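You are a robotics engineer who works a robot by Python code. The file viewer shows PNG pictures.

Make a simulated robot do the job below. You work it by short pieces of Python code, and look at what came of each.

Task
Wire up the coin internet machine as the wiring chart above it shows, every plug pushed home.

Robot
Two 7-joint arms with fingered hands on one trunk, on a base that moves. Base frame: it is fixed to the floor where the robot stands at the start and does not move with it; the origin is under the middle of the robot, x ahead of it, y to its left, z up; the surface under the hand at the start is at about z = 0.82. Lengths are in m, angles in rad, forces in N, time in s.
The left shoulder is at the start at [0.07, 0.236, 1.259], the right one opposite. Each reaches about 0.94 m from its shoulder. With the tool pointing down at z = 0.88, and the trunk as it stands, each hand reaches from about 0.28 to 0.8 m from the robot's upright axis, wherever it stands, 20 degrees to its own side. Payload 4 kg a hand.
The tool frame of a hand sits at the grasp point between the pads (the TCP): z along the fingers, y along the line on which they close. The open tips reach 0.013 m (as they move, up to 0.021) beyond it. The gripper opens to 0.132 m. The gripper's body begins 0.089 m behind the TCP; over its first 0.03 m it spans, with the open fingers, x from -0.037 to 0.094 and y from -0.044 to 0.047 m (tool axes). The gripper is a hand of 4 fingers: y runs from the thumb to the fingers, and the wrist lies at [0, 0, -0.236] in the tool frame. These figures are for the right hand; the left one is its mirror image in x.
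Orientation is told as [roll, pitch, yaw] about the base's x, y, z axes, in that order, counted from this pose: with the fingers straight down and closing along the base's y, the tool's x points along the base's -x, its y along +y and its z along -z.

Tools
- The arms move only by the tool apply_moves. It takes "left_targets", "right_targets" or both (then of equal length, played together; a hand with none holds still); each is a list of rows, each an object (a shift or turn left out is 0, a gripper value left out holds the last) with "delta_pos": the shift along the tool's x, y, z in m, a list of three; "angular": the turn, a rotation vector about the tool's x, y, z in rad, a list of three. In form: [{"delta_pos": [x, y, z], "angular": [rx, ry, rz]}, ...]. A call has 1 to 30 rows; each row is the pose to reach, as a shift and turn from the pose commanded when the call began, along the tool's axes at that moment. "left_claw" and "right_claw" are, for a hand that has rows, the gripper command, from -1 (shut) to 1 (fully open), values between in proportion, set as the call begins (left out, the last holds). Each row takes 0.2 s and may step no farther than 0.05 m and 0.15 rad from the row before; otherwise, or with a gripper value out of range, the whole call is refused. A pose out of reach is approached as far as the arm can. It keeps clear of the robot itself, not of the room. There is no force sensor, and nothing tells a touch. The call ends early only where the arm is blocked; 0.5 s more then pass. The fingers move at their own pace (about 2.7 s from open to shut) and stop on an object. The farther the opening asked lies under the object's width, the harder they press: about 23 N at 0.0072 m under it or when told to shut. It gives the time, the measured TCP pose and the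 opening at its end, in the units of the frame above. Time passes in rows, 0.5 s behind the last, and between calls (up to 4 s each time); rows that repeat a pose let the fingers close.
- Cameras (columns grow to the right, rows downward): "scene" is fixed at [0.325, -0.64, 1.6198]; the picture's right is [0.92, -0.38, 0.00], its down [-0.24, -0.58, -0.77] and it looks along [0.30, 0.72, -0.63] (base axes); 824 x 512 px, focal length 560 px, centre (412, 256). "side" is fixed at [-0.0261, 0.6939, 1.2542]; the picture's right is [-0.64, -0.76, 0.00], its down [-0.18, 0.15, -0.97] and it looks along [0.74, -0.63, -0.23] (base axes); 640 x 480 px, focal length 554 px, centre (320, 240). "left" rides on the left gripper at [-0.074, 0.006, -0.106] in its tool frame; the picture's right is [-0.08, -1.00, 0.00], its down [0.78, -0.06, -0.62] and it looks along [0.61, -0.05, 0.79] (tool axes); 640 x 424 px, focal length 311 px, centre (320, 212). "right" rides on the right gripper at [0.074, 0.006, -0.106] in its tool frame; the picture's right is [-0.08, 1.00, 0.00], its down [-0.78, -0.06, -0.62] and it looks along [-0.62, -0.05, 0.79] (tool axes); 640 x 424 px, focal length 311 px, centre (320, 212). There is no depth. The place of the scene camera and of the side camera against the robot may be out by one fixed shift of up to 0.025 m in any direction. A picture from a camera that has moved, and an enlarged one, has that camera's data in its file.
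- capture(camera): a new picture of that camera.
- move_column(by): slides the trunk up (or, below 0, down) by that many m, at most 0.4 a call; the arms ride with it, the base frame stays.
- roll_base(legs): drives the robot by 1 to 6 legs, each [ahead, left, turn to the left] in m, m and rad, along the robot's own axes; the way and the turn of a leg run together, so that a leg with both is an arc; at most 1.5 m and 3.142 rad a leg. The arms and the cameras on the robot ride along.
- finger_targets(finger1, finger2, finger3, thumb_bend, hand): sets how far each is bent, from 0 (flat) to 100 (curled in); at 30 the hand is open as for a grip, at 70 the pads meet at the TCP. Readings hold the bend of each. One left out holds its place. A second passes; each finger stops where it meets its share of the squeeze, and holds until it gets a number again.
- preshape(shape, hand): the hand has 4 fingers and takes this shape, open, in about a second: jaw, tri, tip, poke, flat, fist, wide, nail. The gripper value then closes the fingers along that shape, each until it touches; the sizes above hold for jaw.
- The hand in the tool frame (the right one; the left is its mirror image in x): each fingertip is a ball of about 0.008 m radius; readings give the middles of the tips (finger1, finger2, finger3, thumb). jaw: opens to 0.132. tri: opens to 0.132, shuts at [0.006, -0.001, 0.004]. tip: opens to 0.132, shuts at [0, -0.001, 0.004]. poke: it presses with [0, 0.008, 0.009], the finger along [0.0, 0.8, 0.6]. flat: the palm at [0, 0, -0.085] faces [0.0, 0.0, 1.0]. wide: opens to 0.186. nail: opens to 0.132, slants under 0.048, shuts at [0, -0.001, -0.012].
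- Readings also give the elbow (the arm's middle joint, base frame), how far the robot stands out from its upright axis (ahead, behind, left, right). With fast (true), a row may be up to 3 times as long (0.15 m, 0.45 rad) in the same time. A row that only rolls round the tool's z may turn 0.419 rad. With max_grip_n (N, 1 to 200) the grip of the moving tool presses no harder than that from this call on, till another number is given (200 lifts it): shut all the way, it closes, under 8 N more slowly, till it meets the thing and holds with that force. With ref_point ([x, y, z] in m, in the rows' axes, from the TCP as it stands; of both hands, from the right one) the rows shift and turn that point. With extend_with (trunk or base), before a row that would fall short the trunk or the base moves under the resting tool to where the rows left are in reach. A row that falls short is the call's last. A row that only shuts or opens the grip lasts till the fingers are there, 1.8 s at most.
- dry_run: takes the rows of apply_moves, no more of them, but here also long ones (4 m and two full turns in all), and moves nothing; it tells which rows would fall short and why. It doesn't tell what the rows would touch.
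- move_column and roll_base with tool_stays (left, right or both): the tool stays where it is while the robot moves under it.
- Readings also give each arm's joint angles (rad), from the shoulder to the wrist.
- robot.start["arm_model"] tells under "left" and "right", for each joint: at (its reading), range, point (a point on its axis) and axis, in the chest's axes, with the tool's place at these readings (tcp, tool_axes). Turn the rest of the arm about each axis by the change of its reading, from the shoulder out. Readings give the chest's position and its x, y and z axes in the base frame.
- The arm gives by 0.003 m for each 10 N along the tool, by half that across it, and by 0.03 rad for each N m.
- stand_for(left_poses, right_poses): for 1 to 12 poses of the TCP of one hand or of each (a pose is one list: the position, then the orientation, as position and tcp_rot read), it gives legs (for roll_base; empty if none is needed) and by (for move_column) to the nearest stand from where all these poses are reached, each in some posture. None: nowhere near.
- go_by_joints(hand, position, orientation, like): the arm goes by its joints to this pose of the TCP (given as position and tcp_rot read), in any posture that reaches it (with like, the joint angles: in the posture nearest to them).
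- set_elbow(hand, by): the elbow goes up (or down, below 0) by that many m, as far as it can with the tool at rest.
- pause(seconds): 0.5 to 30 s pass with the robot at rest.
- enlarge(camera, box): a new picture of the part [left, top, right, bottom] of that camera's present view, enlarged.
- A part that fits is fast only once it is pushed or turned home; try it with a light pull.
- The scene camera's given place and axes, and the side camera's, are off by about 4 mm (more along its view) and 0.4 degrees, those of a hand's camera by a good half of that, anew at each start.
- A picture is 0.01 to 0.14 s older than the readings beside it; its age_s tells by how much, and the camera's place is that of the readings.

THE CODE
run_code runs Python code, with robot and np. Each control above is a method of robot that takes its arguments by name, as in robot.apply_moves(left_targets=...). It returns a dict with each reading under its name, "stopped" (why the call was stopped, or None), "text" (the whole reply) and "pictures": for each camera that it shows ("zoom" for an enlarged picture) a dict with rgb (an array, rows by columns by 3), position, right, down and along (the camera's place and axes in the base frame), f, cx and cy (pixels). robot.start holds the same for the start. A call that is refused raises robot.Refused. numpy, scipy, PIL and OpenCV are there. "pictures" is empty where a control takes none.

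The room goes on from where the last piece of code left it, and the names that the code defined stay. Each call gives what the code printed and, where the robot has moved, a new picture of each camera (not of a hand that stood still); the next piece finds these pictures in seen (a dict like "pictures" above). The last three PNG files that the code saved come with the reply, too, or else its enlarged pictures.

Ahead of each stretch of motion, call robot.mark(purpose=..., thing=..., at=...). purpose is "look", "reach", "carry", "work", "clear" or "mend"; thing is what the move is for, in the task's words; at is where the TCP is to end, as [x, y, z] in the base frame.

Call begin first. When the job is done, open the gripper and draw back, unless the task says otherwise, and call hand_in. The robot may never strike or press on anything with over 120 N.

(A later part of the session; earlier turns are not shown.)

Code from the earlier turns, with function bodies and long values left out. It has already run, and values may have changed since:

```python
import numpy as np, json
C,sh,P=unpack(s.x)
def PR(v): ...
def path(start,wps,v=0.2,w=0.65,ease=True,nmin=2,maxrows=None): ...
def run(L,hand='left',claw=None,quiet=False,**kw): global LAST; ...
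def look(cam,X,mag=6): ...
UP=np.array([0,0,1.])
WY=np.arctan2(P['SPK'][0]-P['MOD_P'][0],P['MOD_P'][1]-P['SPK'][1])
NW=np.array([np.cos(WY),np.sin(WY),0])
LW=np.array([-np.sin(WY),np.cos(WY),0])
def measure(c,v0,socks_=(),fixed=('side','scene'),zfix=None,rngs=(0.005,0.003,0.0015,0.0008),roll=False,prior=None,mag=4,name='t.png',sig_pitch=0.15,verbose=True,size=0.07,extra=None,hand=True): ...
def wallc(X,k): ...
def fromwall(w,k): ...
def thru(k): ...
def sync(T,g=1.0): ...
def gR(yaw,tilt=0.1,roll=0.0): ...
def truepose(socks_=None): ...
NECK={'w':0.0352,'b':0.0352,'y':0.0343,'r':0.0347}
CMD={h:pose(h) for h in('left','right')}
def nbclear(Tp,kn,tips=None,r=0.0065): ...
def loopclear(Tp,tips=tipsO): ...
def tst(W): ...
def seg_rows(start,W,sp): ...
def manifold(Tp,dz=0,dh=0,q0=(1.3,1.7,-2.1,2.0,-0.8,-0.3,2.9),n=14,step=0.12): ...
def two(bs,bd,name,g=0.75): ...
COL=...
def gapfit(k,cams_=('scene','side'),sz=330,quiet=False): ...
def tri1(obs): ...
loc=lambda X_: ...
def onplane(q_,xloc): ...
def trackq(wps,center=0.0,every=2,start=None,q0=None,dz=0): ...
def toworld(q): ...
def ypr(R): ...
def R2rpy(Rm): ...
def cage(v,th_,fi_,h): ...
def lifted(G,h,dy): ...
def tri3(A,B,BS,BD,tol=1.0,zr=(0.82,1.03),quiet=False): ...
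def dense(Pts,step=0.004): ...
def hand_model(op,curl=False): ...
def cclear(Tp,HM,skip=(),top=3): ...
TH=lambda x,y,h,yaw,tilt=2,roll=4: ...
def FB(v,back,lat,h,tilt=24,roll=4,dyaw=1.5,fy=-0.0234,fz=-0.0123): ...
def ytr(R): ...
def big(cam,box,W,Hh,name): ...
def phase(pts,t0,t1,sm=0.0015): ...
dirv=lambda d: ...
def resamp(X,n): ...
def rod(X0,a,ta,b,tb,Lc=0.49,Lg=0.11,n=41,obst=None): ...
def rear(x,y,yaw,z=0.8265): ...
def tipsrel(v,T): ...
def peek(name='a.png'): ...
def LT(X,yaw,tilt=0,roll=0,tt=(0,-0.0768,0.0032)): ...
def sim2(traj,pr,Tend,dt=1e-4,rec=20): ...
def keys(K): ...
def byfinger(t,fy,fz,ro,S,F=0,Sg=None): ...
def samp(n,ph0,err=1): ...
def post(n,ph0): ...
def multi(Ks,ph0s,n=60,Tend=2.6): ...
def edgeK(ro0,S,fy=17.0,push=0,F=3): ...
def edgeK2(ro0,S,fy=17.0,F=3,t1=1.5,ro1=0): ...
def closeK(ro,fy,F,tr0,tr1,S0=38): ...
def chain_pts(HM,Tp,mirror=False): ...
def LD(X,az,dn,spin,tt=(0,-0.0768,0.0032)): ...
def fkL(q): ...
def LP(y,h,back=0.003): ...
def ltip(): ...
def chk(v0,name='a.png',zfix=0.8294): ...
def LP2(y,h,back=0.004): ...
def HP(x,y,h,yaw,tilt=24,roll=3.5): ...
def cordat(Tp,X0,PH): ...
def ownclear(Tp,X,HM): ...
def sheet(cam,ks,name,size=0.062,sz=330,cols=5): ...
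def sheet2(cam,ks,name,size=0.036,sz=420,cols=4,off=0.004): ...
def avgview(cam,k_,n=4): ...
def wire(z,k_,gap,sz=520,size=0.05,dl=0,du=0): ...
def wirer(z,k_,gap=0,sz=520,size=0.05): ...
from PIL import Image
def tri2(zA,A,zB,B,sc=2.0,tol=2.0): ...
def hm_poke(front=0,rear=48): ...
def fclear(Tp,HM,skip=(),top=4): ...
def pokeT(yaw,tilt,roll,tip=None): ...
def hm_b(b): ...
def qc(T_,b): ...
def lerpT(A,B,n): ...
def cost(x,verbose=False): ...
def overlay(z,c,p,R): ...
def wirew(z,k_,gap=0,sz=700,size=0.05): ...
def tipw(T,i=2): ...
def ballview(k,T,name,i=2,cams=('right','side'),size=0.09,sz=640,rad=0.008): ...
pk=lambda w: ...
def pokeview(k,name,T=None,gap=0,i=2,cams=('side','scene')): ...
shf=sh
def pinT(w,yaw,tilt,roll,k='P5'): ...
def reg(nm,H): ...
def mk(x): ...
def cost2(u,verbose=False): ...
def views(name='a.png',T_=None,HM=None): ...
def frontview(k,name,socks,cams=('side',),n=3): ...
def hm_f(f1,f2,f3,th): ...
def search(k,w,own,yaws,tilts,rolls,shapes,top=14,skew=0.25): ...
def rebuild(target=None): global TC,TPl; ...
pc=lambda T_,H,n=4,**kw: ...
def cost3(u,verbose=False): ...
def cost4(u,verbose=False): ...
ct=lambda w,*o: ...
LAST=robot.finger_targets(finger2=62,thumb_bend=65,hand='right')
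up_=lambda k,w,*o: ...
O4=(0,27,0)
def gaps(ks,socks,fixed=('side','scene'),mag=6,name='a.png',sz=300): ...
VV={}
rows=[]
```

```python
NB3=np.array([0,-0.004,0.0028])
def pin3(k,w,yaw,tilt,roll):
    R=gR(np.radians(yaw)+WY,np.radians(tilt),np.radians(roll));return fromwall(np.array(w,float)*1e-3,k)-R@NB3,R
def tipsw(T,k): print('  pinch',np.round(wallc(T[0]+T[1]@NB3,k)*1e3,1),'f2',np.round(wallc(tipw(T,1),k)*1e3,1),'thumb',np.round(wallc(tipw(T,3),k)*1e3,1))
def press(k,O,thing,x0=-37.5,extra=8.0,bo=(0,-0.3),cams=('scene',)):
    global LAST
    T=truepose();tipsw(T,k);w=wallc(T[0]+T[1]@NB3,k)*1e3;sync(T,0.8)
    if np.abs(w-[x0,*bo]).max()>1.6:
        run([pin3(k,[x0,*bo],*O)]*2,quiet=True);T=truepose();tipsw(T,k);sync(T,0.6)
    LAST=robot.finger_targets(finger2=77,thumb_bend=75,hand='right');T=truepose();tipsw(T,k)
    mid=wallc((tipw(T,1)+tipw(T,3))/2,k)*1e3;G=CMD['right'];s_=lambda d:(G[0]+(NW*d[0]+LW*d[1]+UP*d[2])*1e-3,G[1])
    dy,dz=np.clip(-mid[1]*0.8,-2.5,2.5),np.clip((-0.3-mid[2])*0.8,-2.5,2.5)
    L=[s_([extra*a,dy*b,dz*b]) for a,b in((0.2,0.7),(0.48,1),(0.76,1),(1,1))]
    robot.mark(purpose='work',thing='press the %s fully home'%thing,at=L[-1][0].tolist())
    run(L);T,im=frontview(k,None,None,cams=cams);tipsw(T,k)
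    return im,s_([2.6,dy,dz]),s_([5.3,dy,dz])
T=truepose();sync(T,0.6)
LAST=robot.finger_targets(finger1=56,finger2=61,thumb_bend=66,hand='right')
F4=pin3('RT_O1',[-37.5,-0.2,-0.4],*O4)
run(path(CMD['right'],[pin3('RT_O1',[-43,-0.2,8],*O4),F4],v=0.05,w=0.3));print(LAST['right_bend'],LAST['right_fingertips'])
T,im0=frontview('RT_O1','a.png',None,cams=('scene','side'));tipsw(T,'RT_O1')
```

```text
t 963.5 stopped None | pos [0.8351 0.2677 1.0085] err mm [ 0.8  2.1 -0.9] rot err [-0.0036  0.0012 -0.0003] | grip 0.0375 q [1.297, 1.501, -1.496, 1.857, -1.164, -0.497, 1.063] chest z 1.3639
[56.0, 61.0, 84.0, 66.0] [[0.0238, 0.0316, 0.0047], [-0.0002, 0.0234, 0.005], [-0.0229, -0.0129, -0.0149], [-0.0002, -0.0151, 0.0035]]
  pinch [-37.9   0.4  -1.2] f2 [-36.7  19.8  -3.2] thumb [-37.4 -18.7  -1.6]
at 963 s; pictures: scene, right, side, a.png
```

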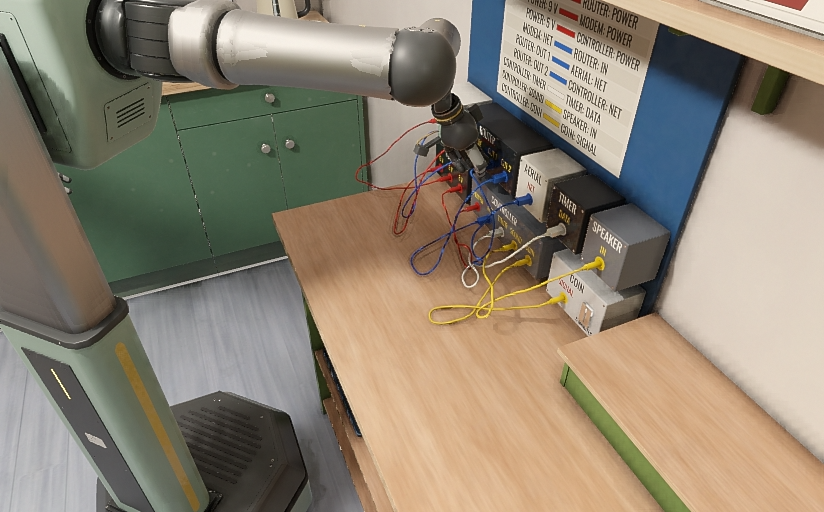

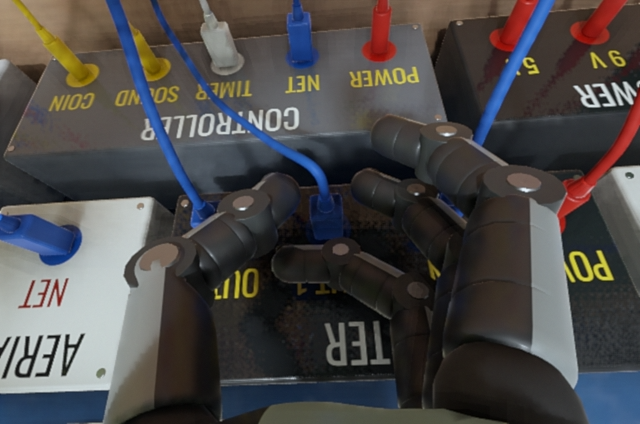

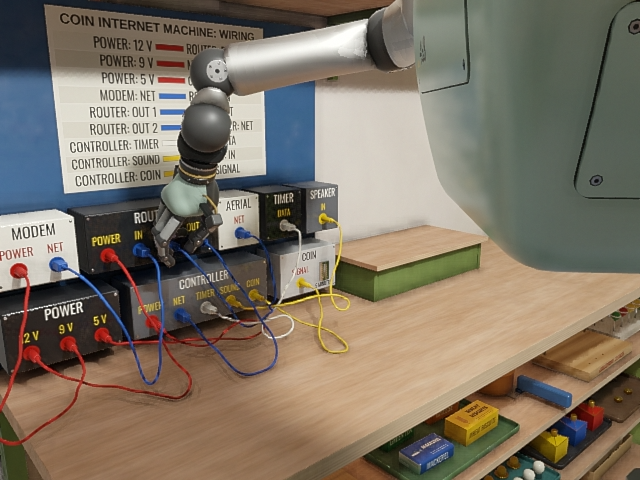

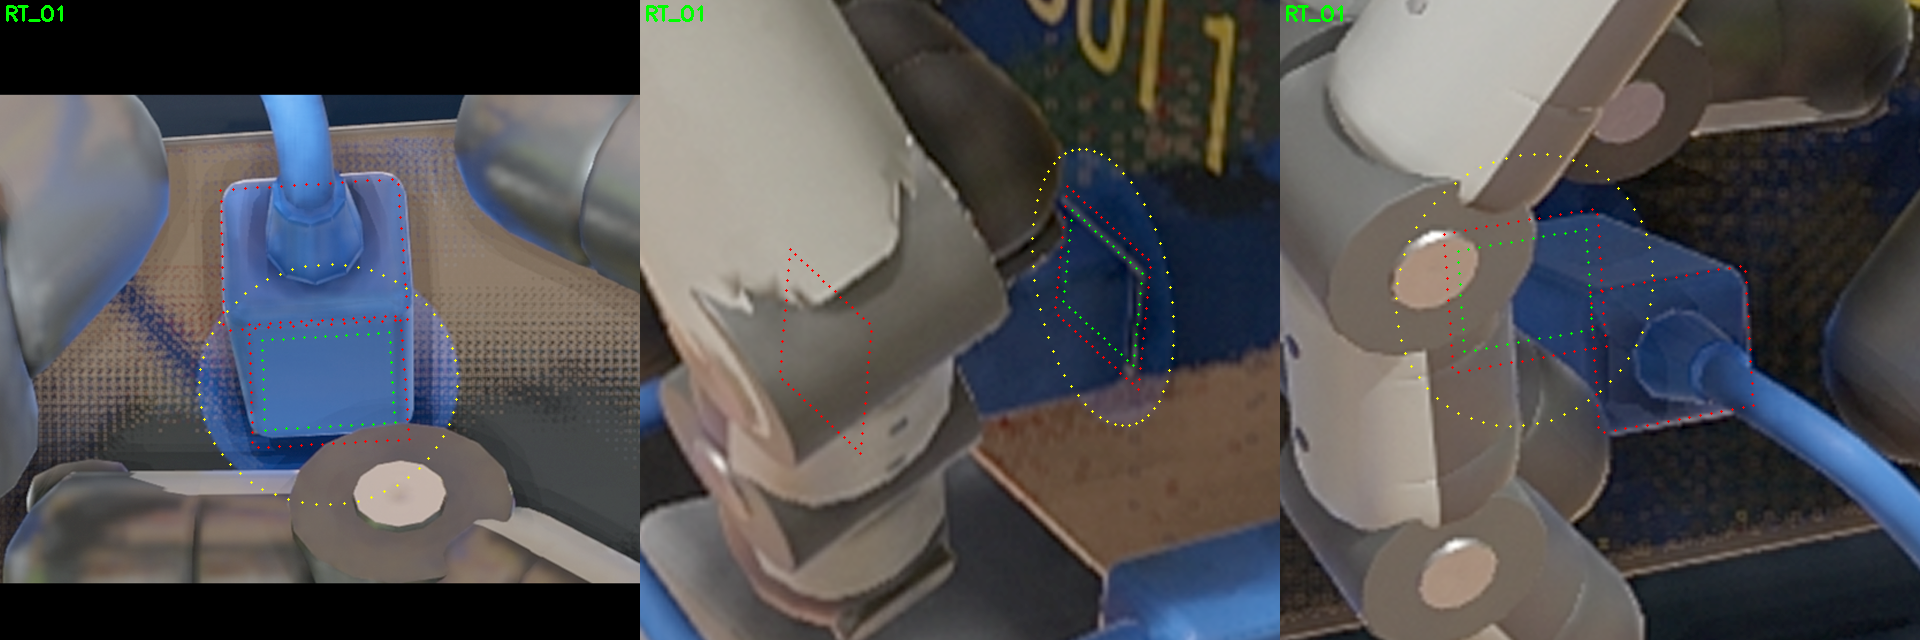

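```python
im1,Gu,Gh=press('RT_O1',O4,'blue plug in ROUTER OUT 1',x0=-37.5,extra=7.5,bo=(-0.2,-0.4))
Image.fromarray(np.vstack([im0[:,:1280],im1])).save('a.png')
```

```text
pinch [-37.9   0.4  -1.2] f2 [-36.7  19.8  -3.2] thumb [-37.4 -18.7  -1.6]
  pinch [-37.5  -0.5  -1.1] f2 [-37.6  10.2  -1.7] thumb [-38.5  -7.2   1.1]
t 965.6 stopped None | pos [0.8353 0.2668 1.0099] err mm [-6.2  1.8  1.1] rot err [-0.0025  0.0057  0.0057] | grip 0.0255 q [1.295, 1.497, -1.494, 1.836, -1.161, -0.483, 1.04] chest z 1.3641
  pinch [-36.1  -1.5  -0.7] f2 [-36.1  10.9  -0.8] thumb [-36.8  -7.5   1.3]
at 966 s; pictures: scene, right, side, a.png
```

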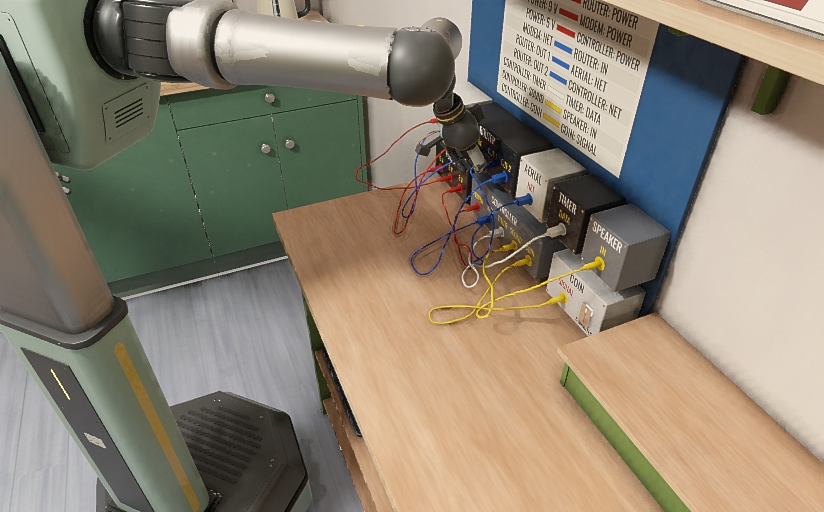

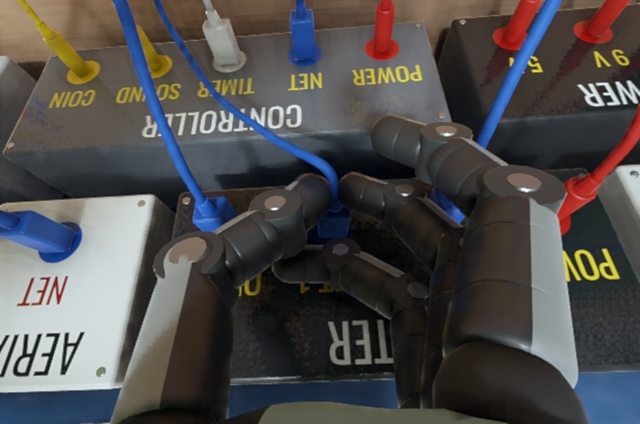

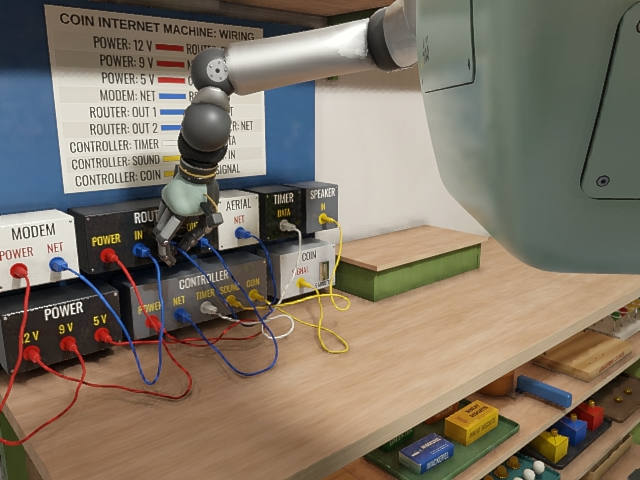

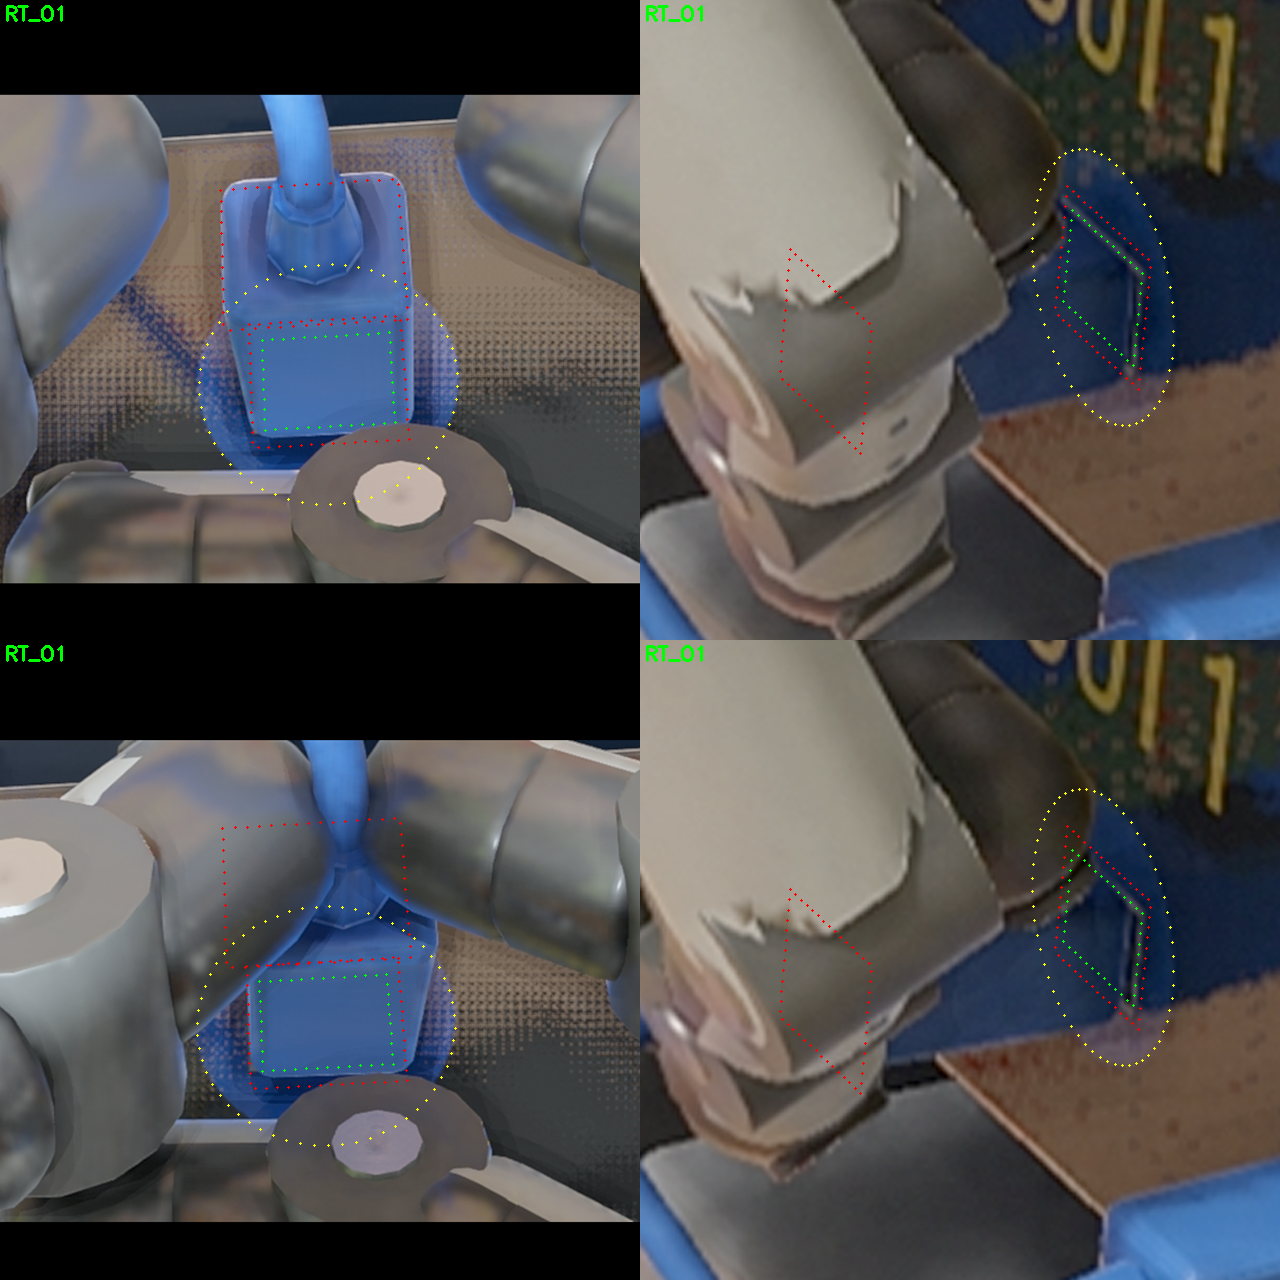

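```python
G0=CMD['right']
run([shf([0.2,-1.4,0]),shf([0.4,-2.7,-0.2]),shf([0.4,-2.9,-0.2])])
T,im2=frontview('RT_O1',None,None,cams=('scene',));tipsw(T,'RT_O1');Image.fromarray(np.vstack([im1,im2])).save('a.png')
```

```text
t 966.6 stopped None | pos [0.8367 0.2653 1.0101] err mm [-5.2  3.1  1.5] rot err [-0.0016  0.0038  0.0071] | grip 0.0281 q [1.292, 1.503, -1.494, 1.834, -1.152, -0.48, 1.031] chest z 1.3641
  pinch [-34.9  -2.1  -1.2] f2 [-34.9   7.8  -0.7] thumb [-35.7  -9.5   1.3]
at 967 s; pictures: scene, side, a.png
```

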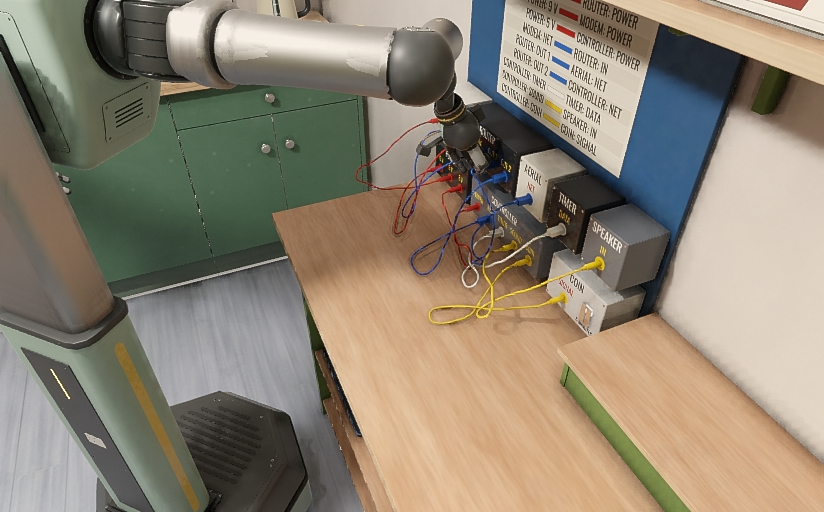

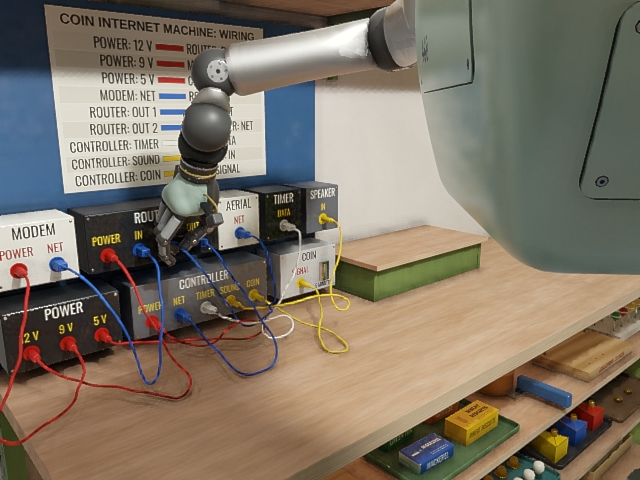

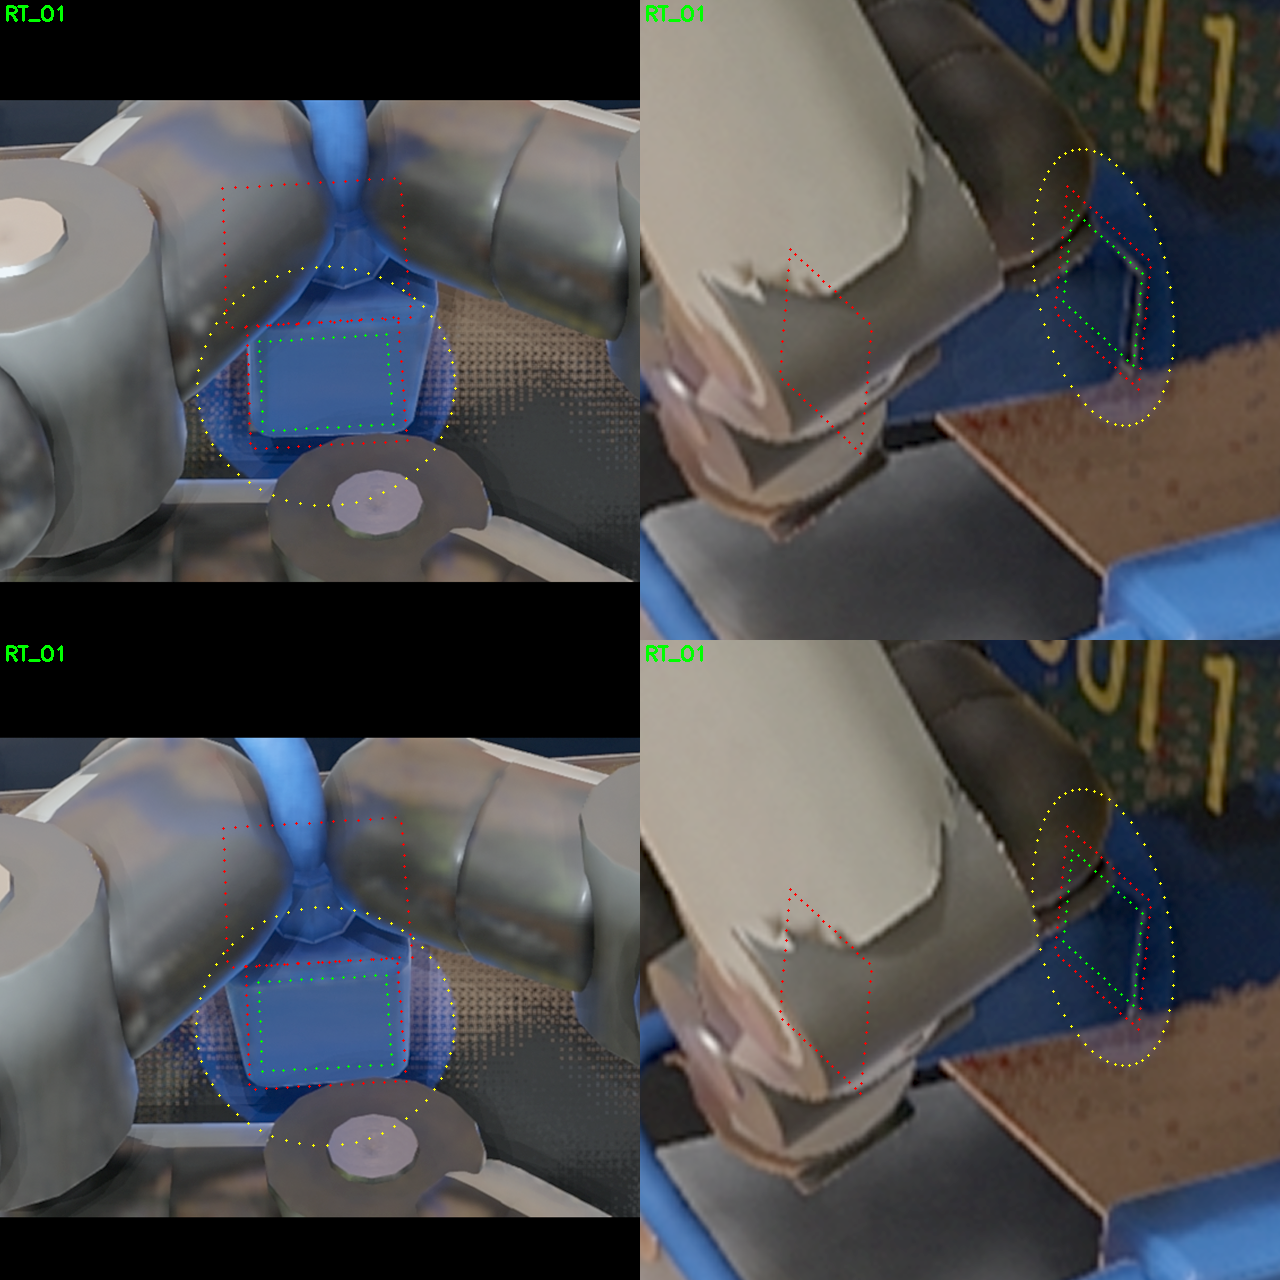

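```python
NB3=np.array([0,-0.006,0.0025]);G0=CMD['right']
robot.mark(purpose='clear',thing='let go of the blue plug in ROUTER OUT 1',at=shf([-8,0,20])[0].tolist())
run([shf([-2.3,0.2,0]),shf([-4.4,0.5,0])],quiet=True)
gaps(['RT_O2'],['C_P','C_N','C_T','C_C','AER','P9','P5'],name='b.png',sz=450)
LAST=robot.finger_targets(finger2=60,thumb_bend=66,hand='right')
robot.mark(purpose='reach',thing='blue plug in ROUTER IN, to press it fully home',at=pin3('RT_IN',[-37.5,0,0],*O4)[0].tolist())
H1=pin3('RT_O1',[-42,6,20],*O4);H2=pin3('RT_IN',[-43,-5,19],*O4)
print([round(qc(T_,'t')*1e3) for T_ in path(CMD['right'],[H1,H2],v=0.08)])
run(path(CMD['right'],[H1,H2],v=0.08))
gaps(['RT_IN','RT_O1','MOD_N'],['C_P','C_N','C_T','P12','P9','P5','RT_IN','MOD_N','RT_O2'],name='a.png',sz=450)
```

```text
RT_O2  [-0.67 -0.08  0.05] yaw 0.7 pitch -1.5 roll 0.0 boot [-35.9  -0.5  -0.9]
[0, 9, 11, 7, 6, 7, 8]
t 970.4 stopped None | pos [0.8289 0.314  1.0298] err mm [1.  0.4 1.3] rot err [ 0.0009 -0.0007  0.004 ] | grip 0.0372 q [1.365, 1.388, -1.491, 1.843, -1.285, -0.51, 1.176] chest z 1.368
RT_IN  [-0.92 -0.31  0.46] yaw -0.4 pitch -0.9 roll 0.6 boot [-36.1  -0.   -0.1]
RT_O1  [-1.96  0.13 -0.27] yaw 0.4 pitch 4.0 roll -0.8 boot [-37.1  -0.1   2.2]
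MOD_N  [-0.78 -0.09  0.56] yaw 1.3 pitch 1.0 roll -0.1 boot [-36.   -0.9   1.1]
at 970 s; pictures: scene, right, side, b.png, a.png
```

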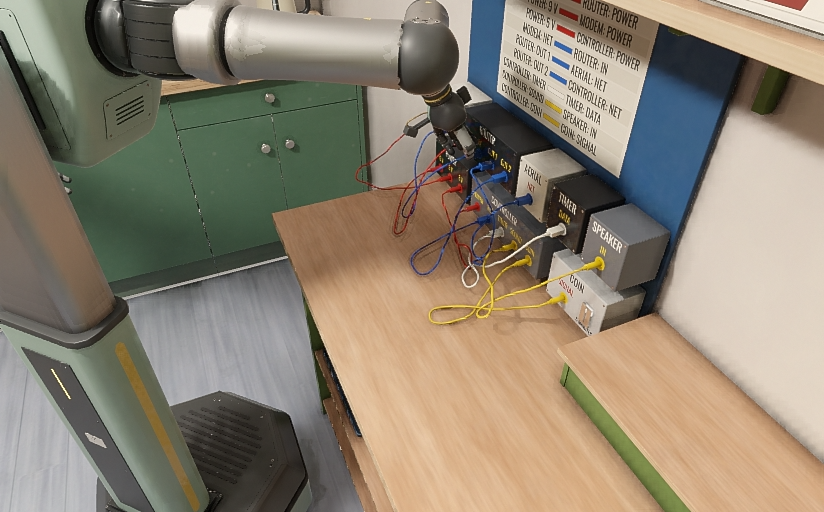

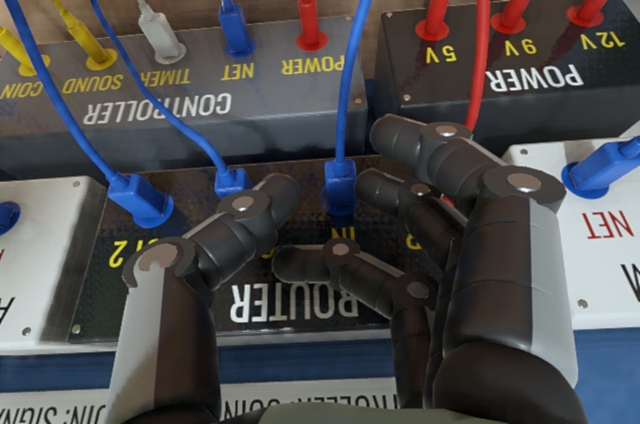

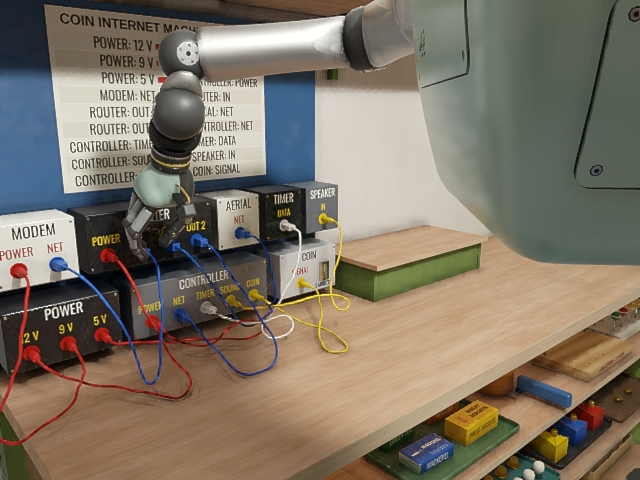

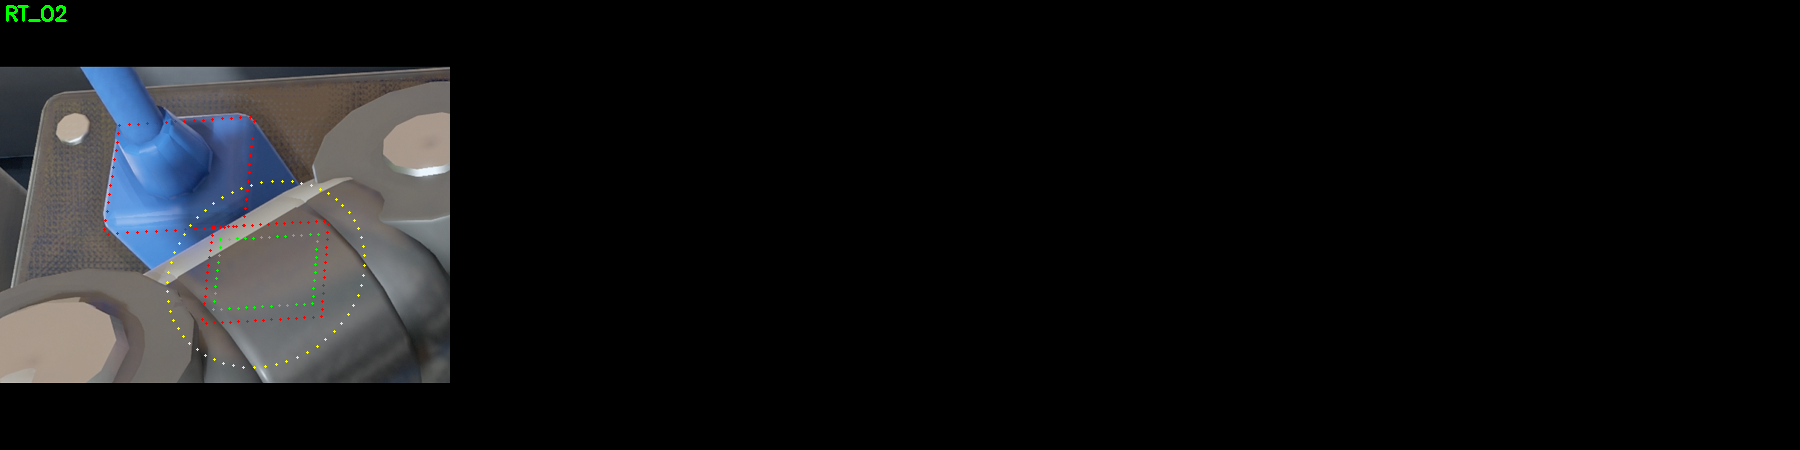

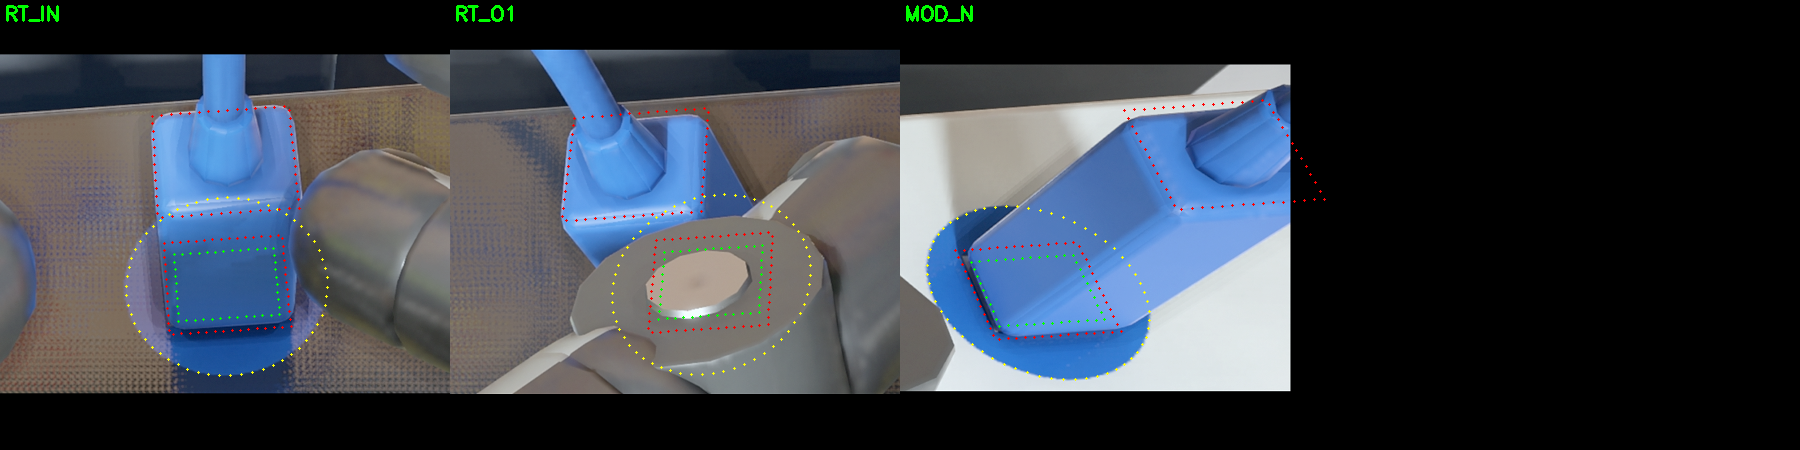

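```python
def fixsheet(ks,name,sz=440):
    rows=[]
    for cam in ['side','scene']:
        tl=[]
        for k in ks:
            z,d,n=avgview(cam,k,n=5)
            if d is None or np.linalg.norm(d)>0.0012: z=look(cam,P[k]-NW*0.014,6)
            tl.append({'r':wirer,'y':wirer,'b':wire,'w':wirew}[COL[k]](z,k,0,sz=sz))
        rows.append(np.hstack(tl))
    Image.fromarray(np.vstack(rows)).save(name)
fixsheet(['MOD_N','RT_IN','RT_O1','RT_O2'],'a.png')
```

```text
at 970 s; pictures: a.png
```

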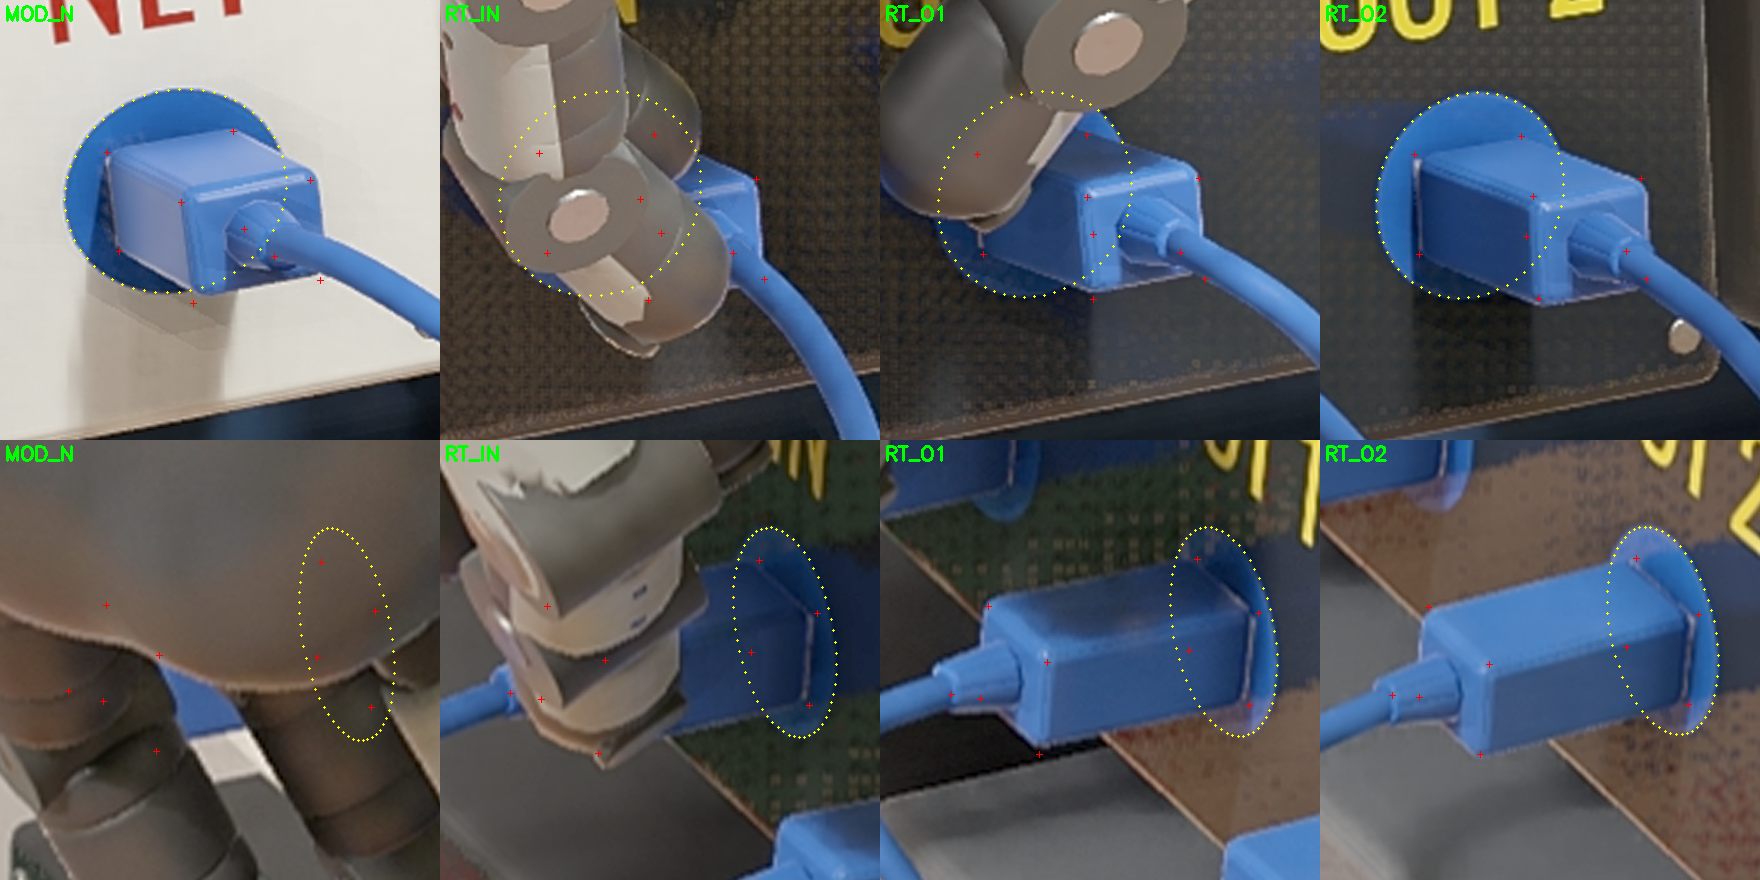

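```python
T=truepose();sync(T,0.6)
run(path(CMD['right'],[pin3('RT_IN',[-39.5,-1,5],*O4),pin3('RT_IN',[-37.5,-0.3,0],*O4)],v=0.05))
def press(k,O,thing,x0=-37.5,extra=7.5,bo=(0,-0.3),cams=('scene',)):
    global LAST
    T,im0=frontview(k,None,None,cams=cams);tipsw(T,k);w=wallc(T[0]+T[1]@NB3,k)*1e3
    if np.abs(w-[x0,*bo]).max()>2.0:
        sync(T,0.8);run([pin3(k,[x0,*bo],*O)]*2,quiet=True);T=truepose();tipsw(T,k)
    LAST=robot.finger_targets(finger2=77,thumb_bend=75,hand='right');T=truepose();tipsw(T,k)
    mid=wallc(tipw(T,1)*0.55+tipw(T,3)*0.45,k)*1e3;G=CMD['right'];s_=lambda d:(G[0]+(NW*d[0]+LW*d[1]+UP*d[2])*1e-3,G[1])
    dy,dz=np.clip(-mid[1]*1.0,-3,3),np.clip((-0.5-mid[2])*0.8,-2.5,2.5);print('  mid',np.round(mid,1),dy,dz)
    L=[s_([extra*a,dy*b,dz*b]) for a,b in((0.12,0.8),(0.4,1),(0.72,1),(1,1))]
    robot.mark(purpose='work',thing='press the %s fully home'%thing,at=L[-1][0].tolist())
    run(L);T,im=frontview(k,None,None,cams=cams);tipsw(T,k);Image.fromarray(np.vstack([im0,im])).save('a.png');return im
im1=press('RT_IN',O4,'blue plug in ROUTER IN',bo=(0,0))
```

```text
t 971.7 stopped None | pos [0.8327 0.3195 1.0085] err mm [-0.6  1.1 -1. ] rot err [ 0.0009 -0.0007  0.004 ] | grip 0.0372 q [1.326, 1.363, -1.508, 1.808, -1.225, -0.527, 1.155] chest z 1.368
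  pinch [-38.3  -0.4  -0.2] f2 [-36.6  17.8  -2.8] thumb [-38.1 -22.7  -1. ]
  pinch [-38.3  -0.9  -0.3] f2 [-38.3   9.1  -0.9] thumb [-38.6  -9.6   1. ]
  mid [-38.5   0.7  -0.1] -0.7245256325403182 -0.3516025302693123
t 974.2 stopped None | pos [0.8336 0.3191 1.0088] err mm [-7.2  1.2 -0.3] rot err [-0.0028  0.0062  0.0052] | grip 0.0264 q [1.326, 1.358, -1.506, 1.787, -1.22, -0.517, 1.136] chest z 1.367
  pinch [-36.3  -0.7  -0.2] f2 [-36.4   9.3  -0.8] thumb [-36.6  -9.4   1.1]
at 974 s; pictures: scene, right, side, a.png
```

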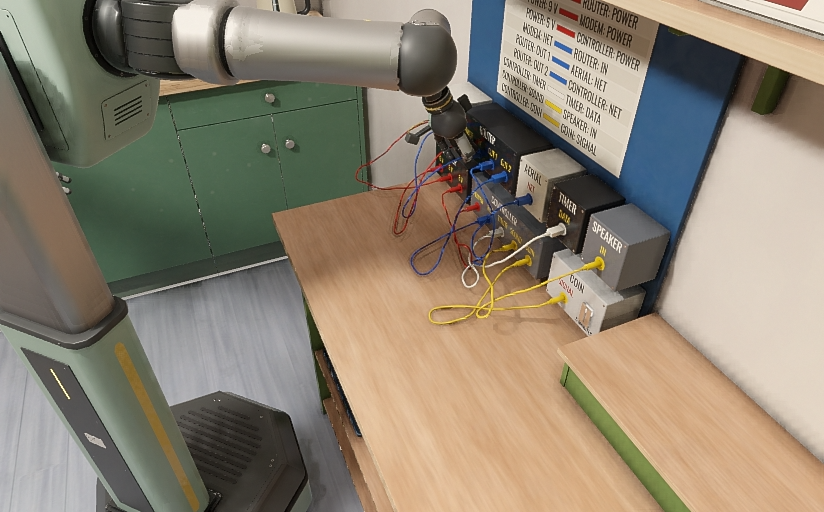

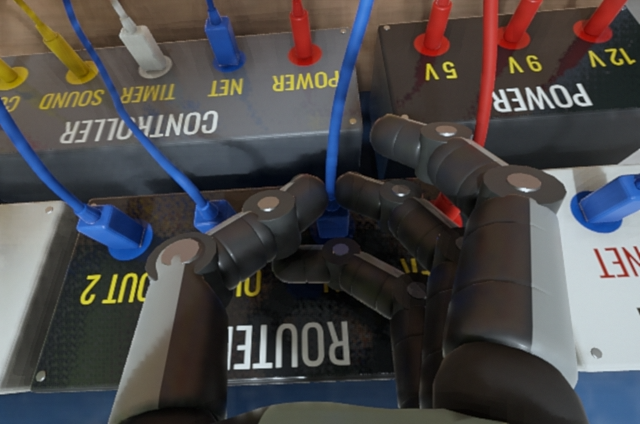

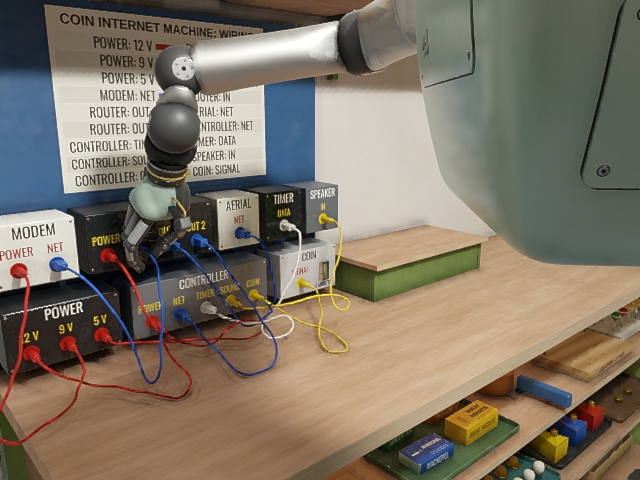

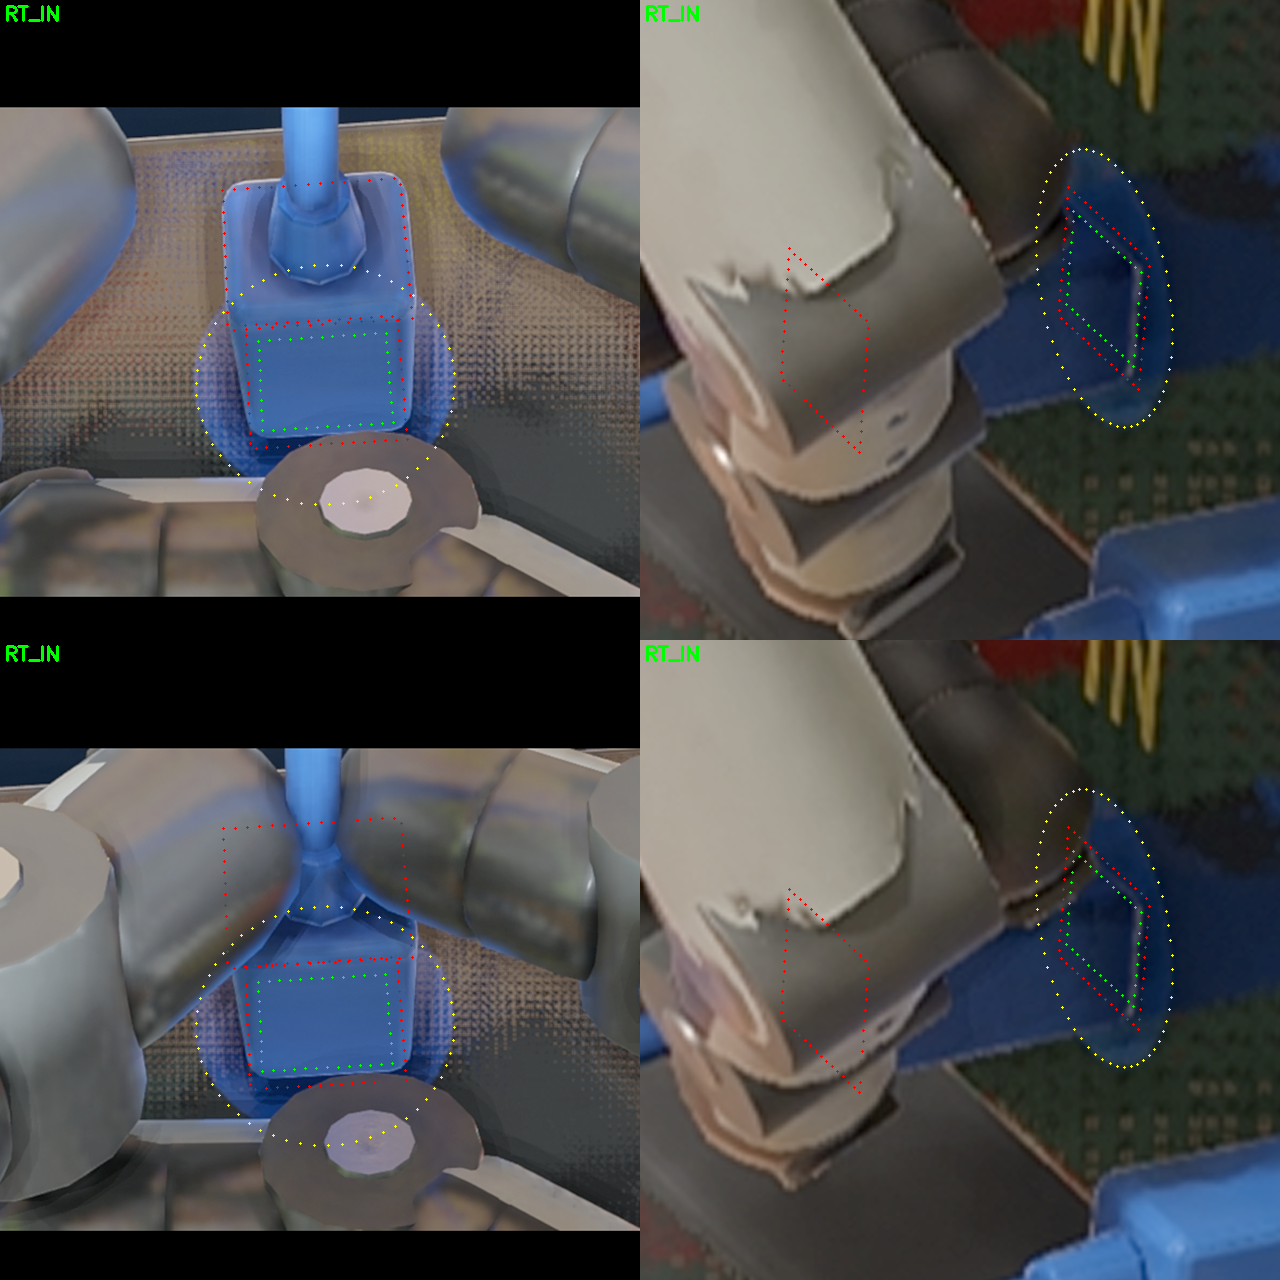

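```python
G0=CMD['right']
run([shf([0,-0.8,0.3]),shf([0,-1.5,0.6])])
T,im2=frontview('RT_IN',None,None,cams=('scene',));tipsw(T,'RT_IN');Image.fromarray(np.vstack([im1,im2])).save('a.png')
```

```text
t 974.9 stopped None | pos [0.8341 0.3197 1.0099] err mm [-6.8  3.3  0.2] rot err [0.0008 0.0043 0.009 ] | grip 0.0274 q [1.325, 1.36, -1.504, 1.787, -1.216, -0.515, 1.131] chest z 1.367
  pinch [-35.7  -0.5  -0.7] f2 [-36.3   8.4  -1.9] thumb [-36.7 -10.    1.7]
at 975 s; pictures: scene, side, a.png
```

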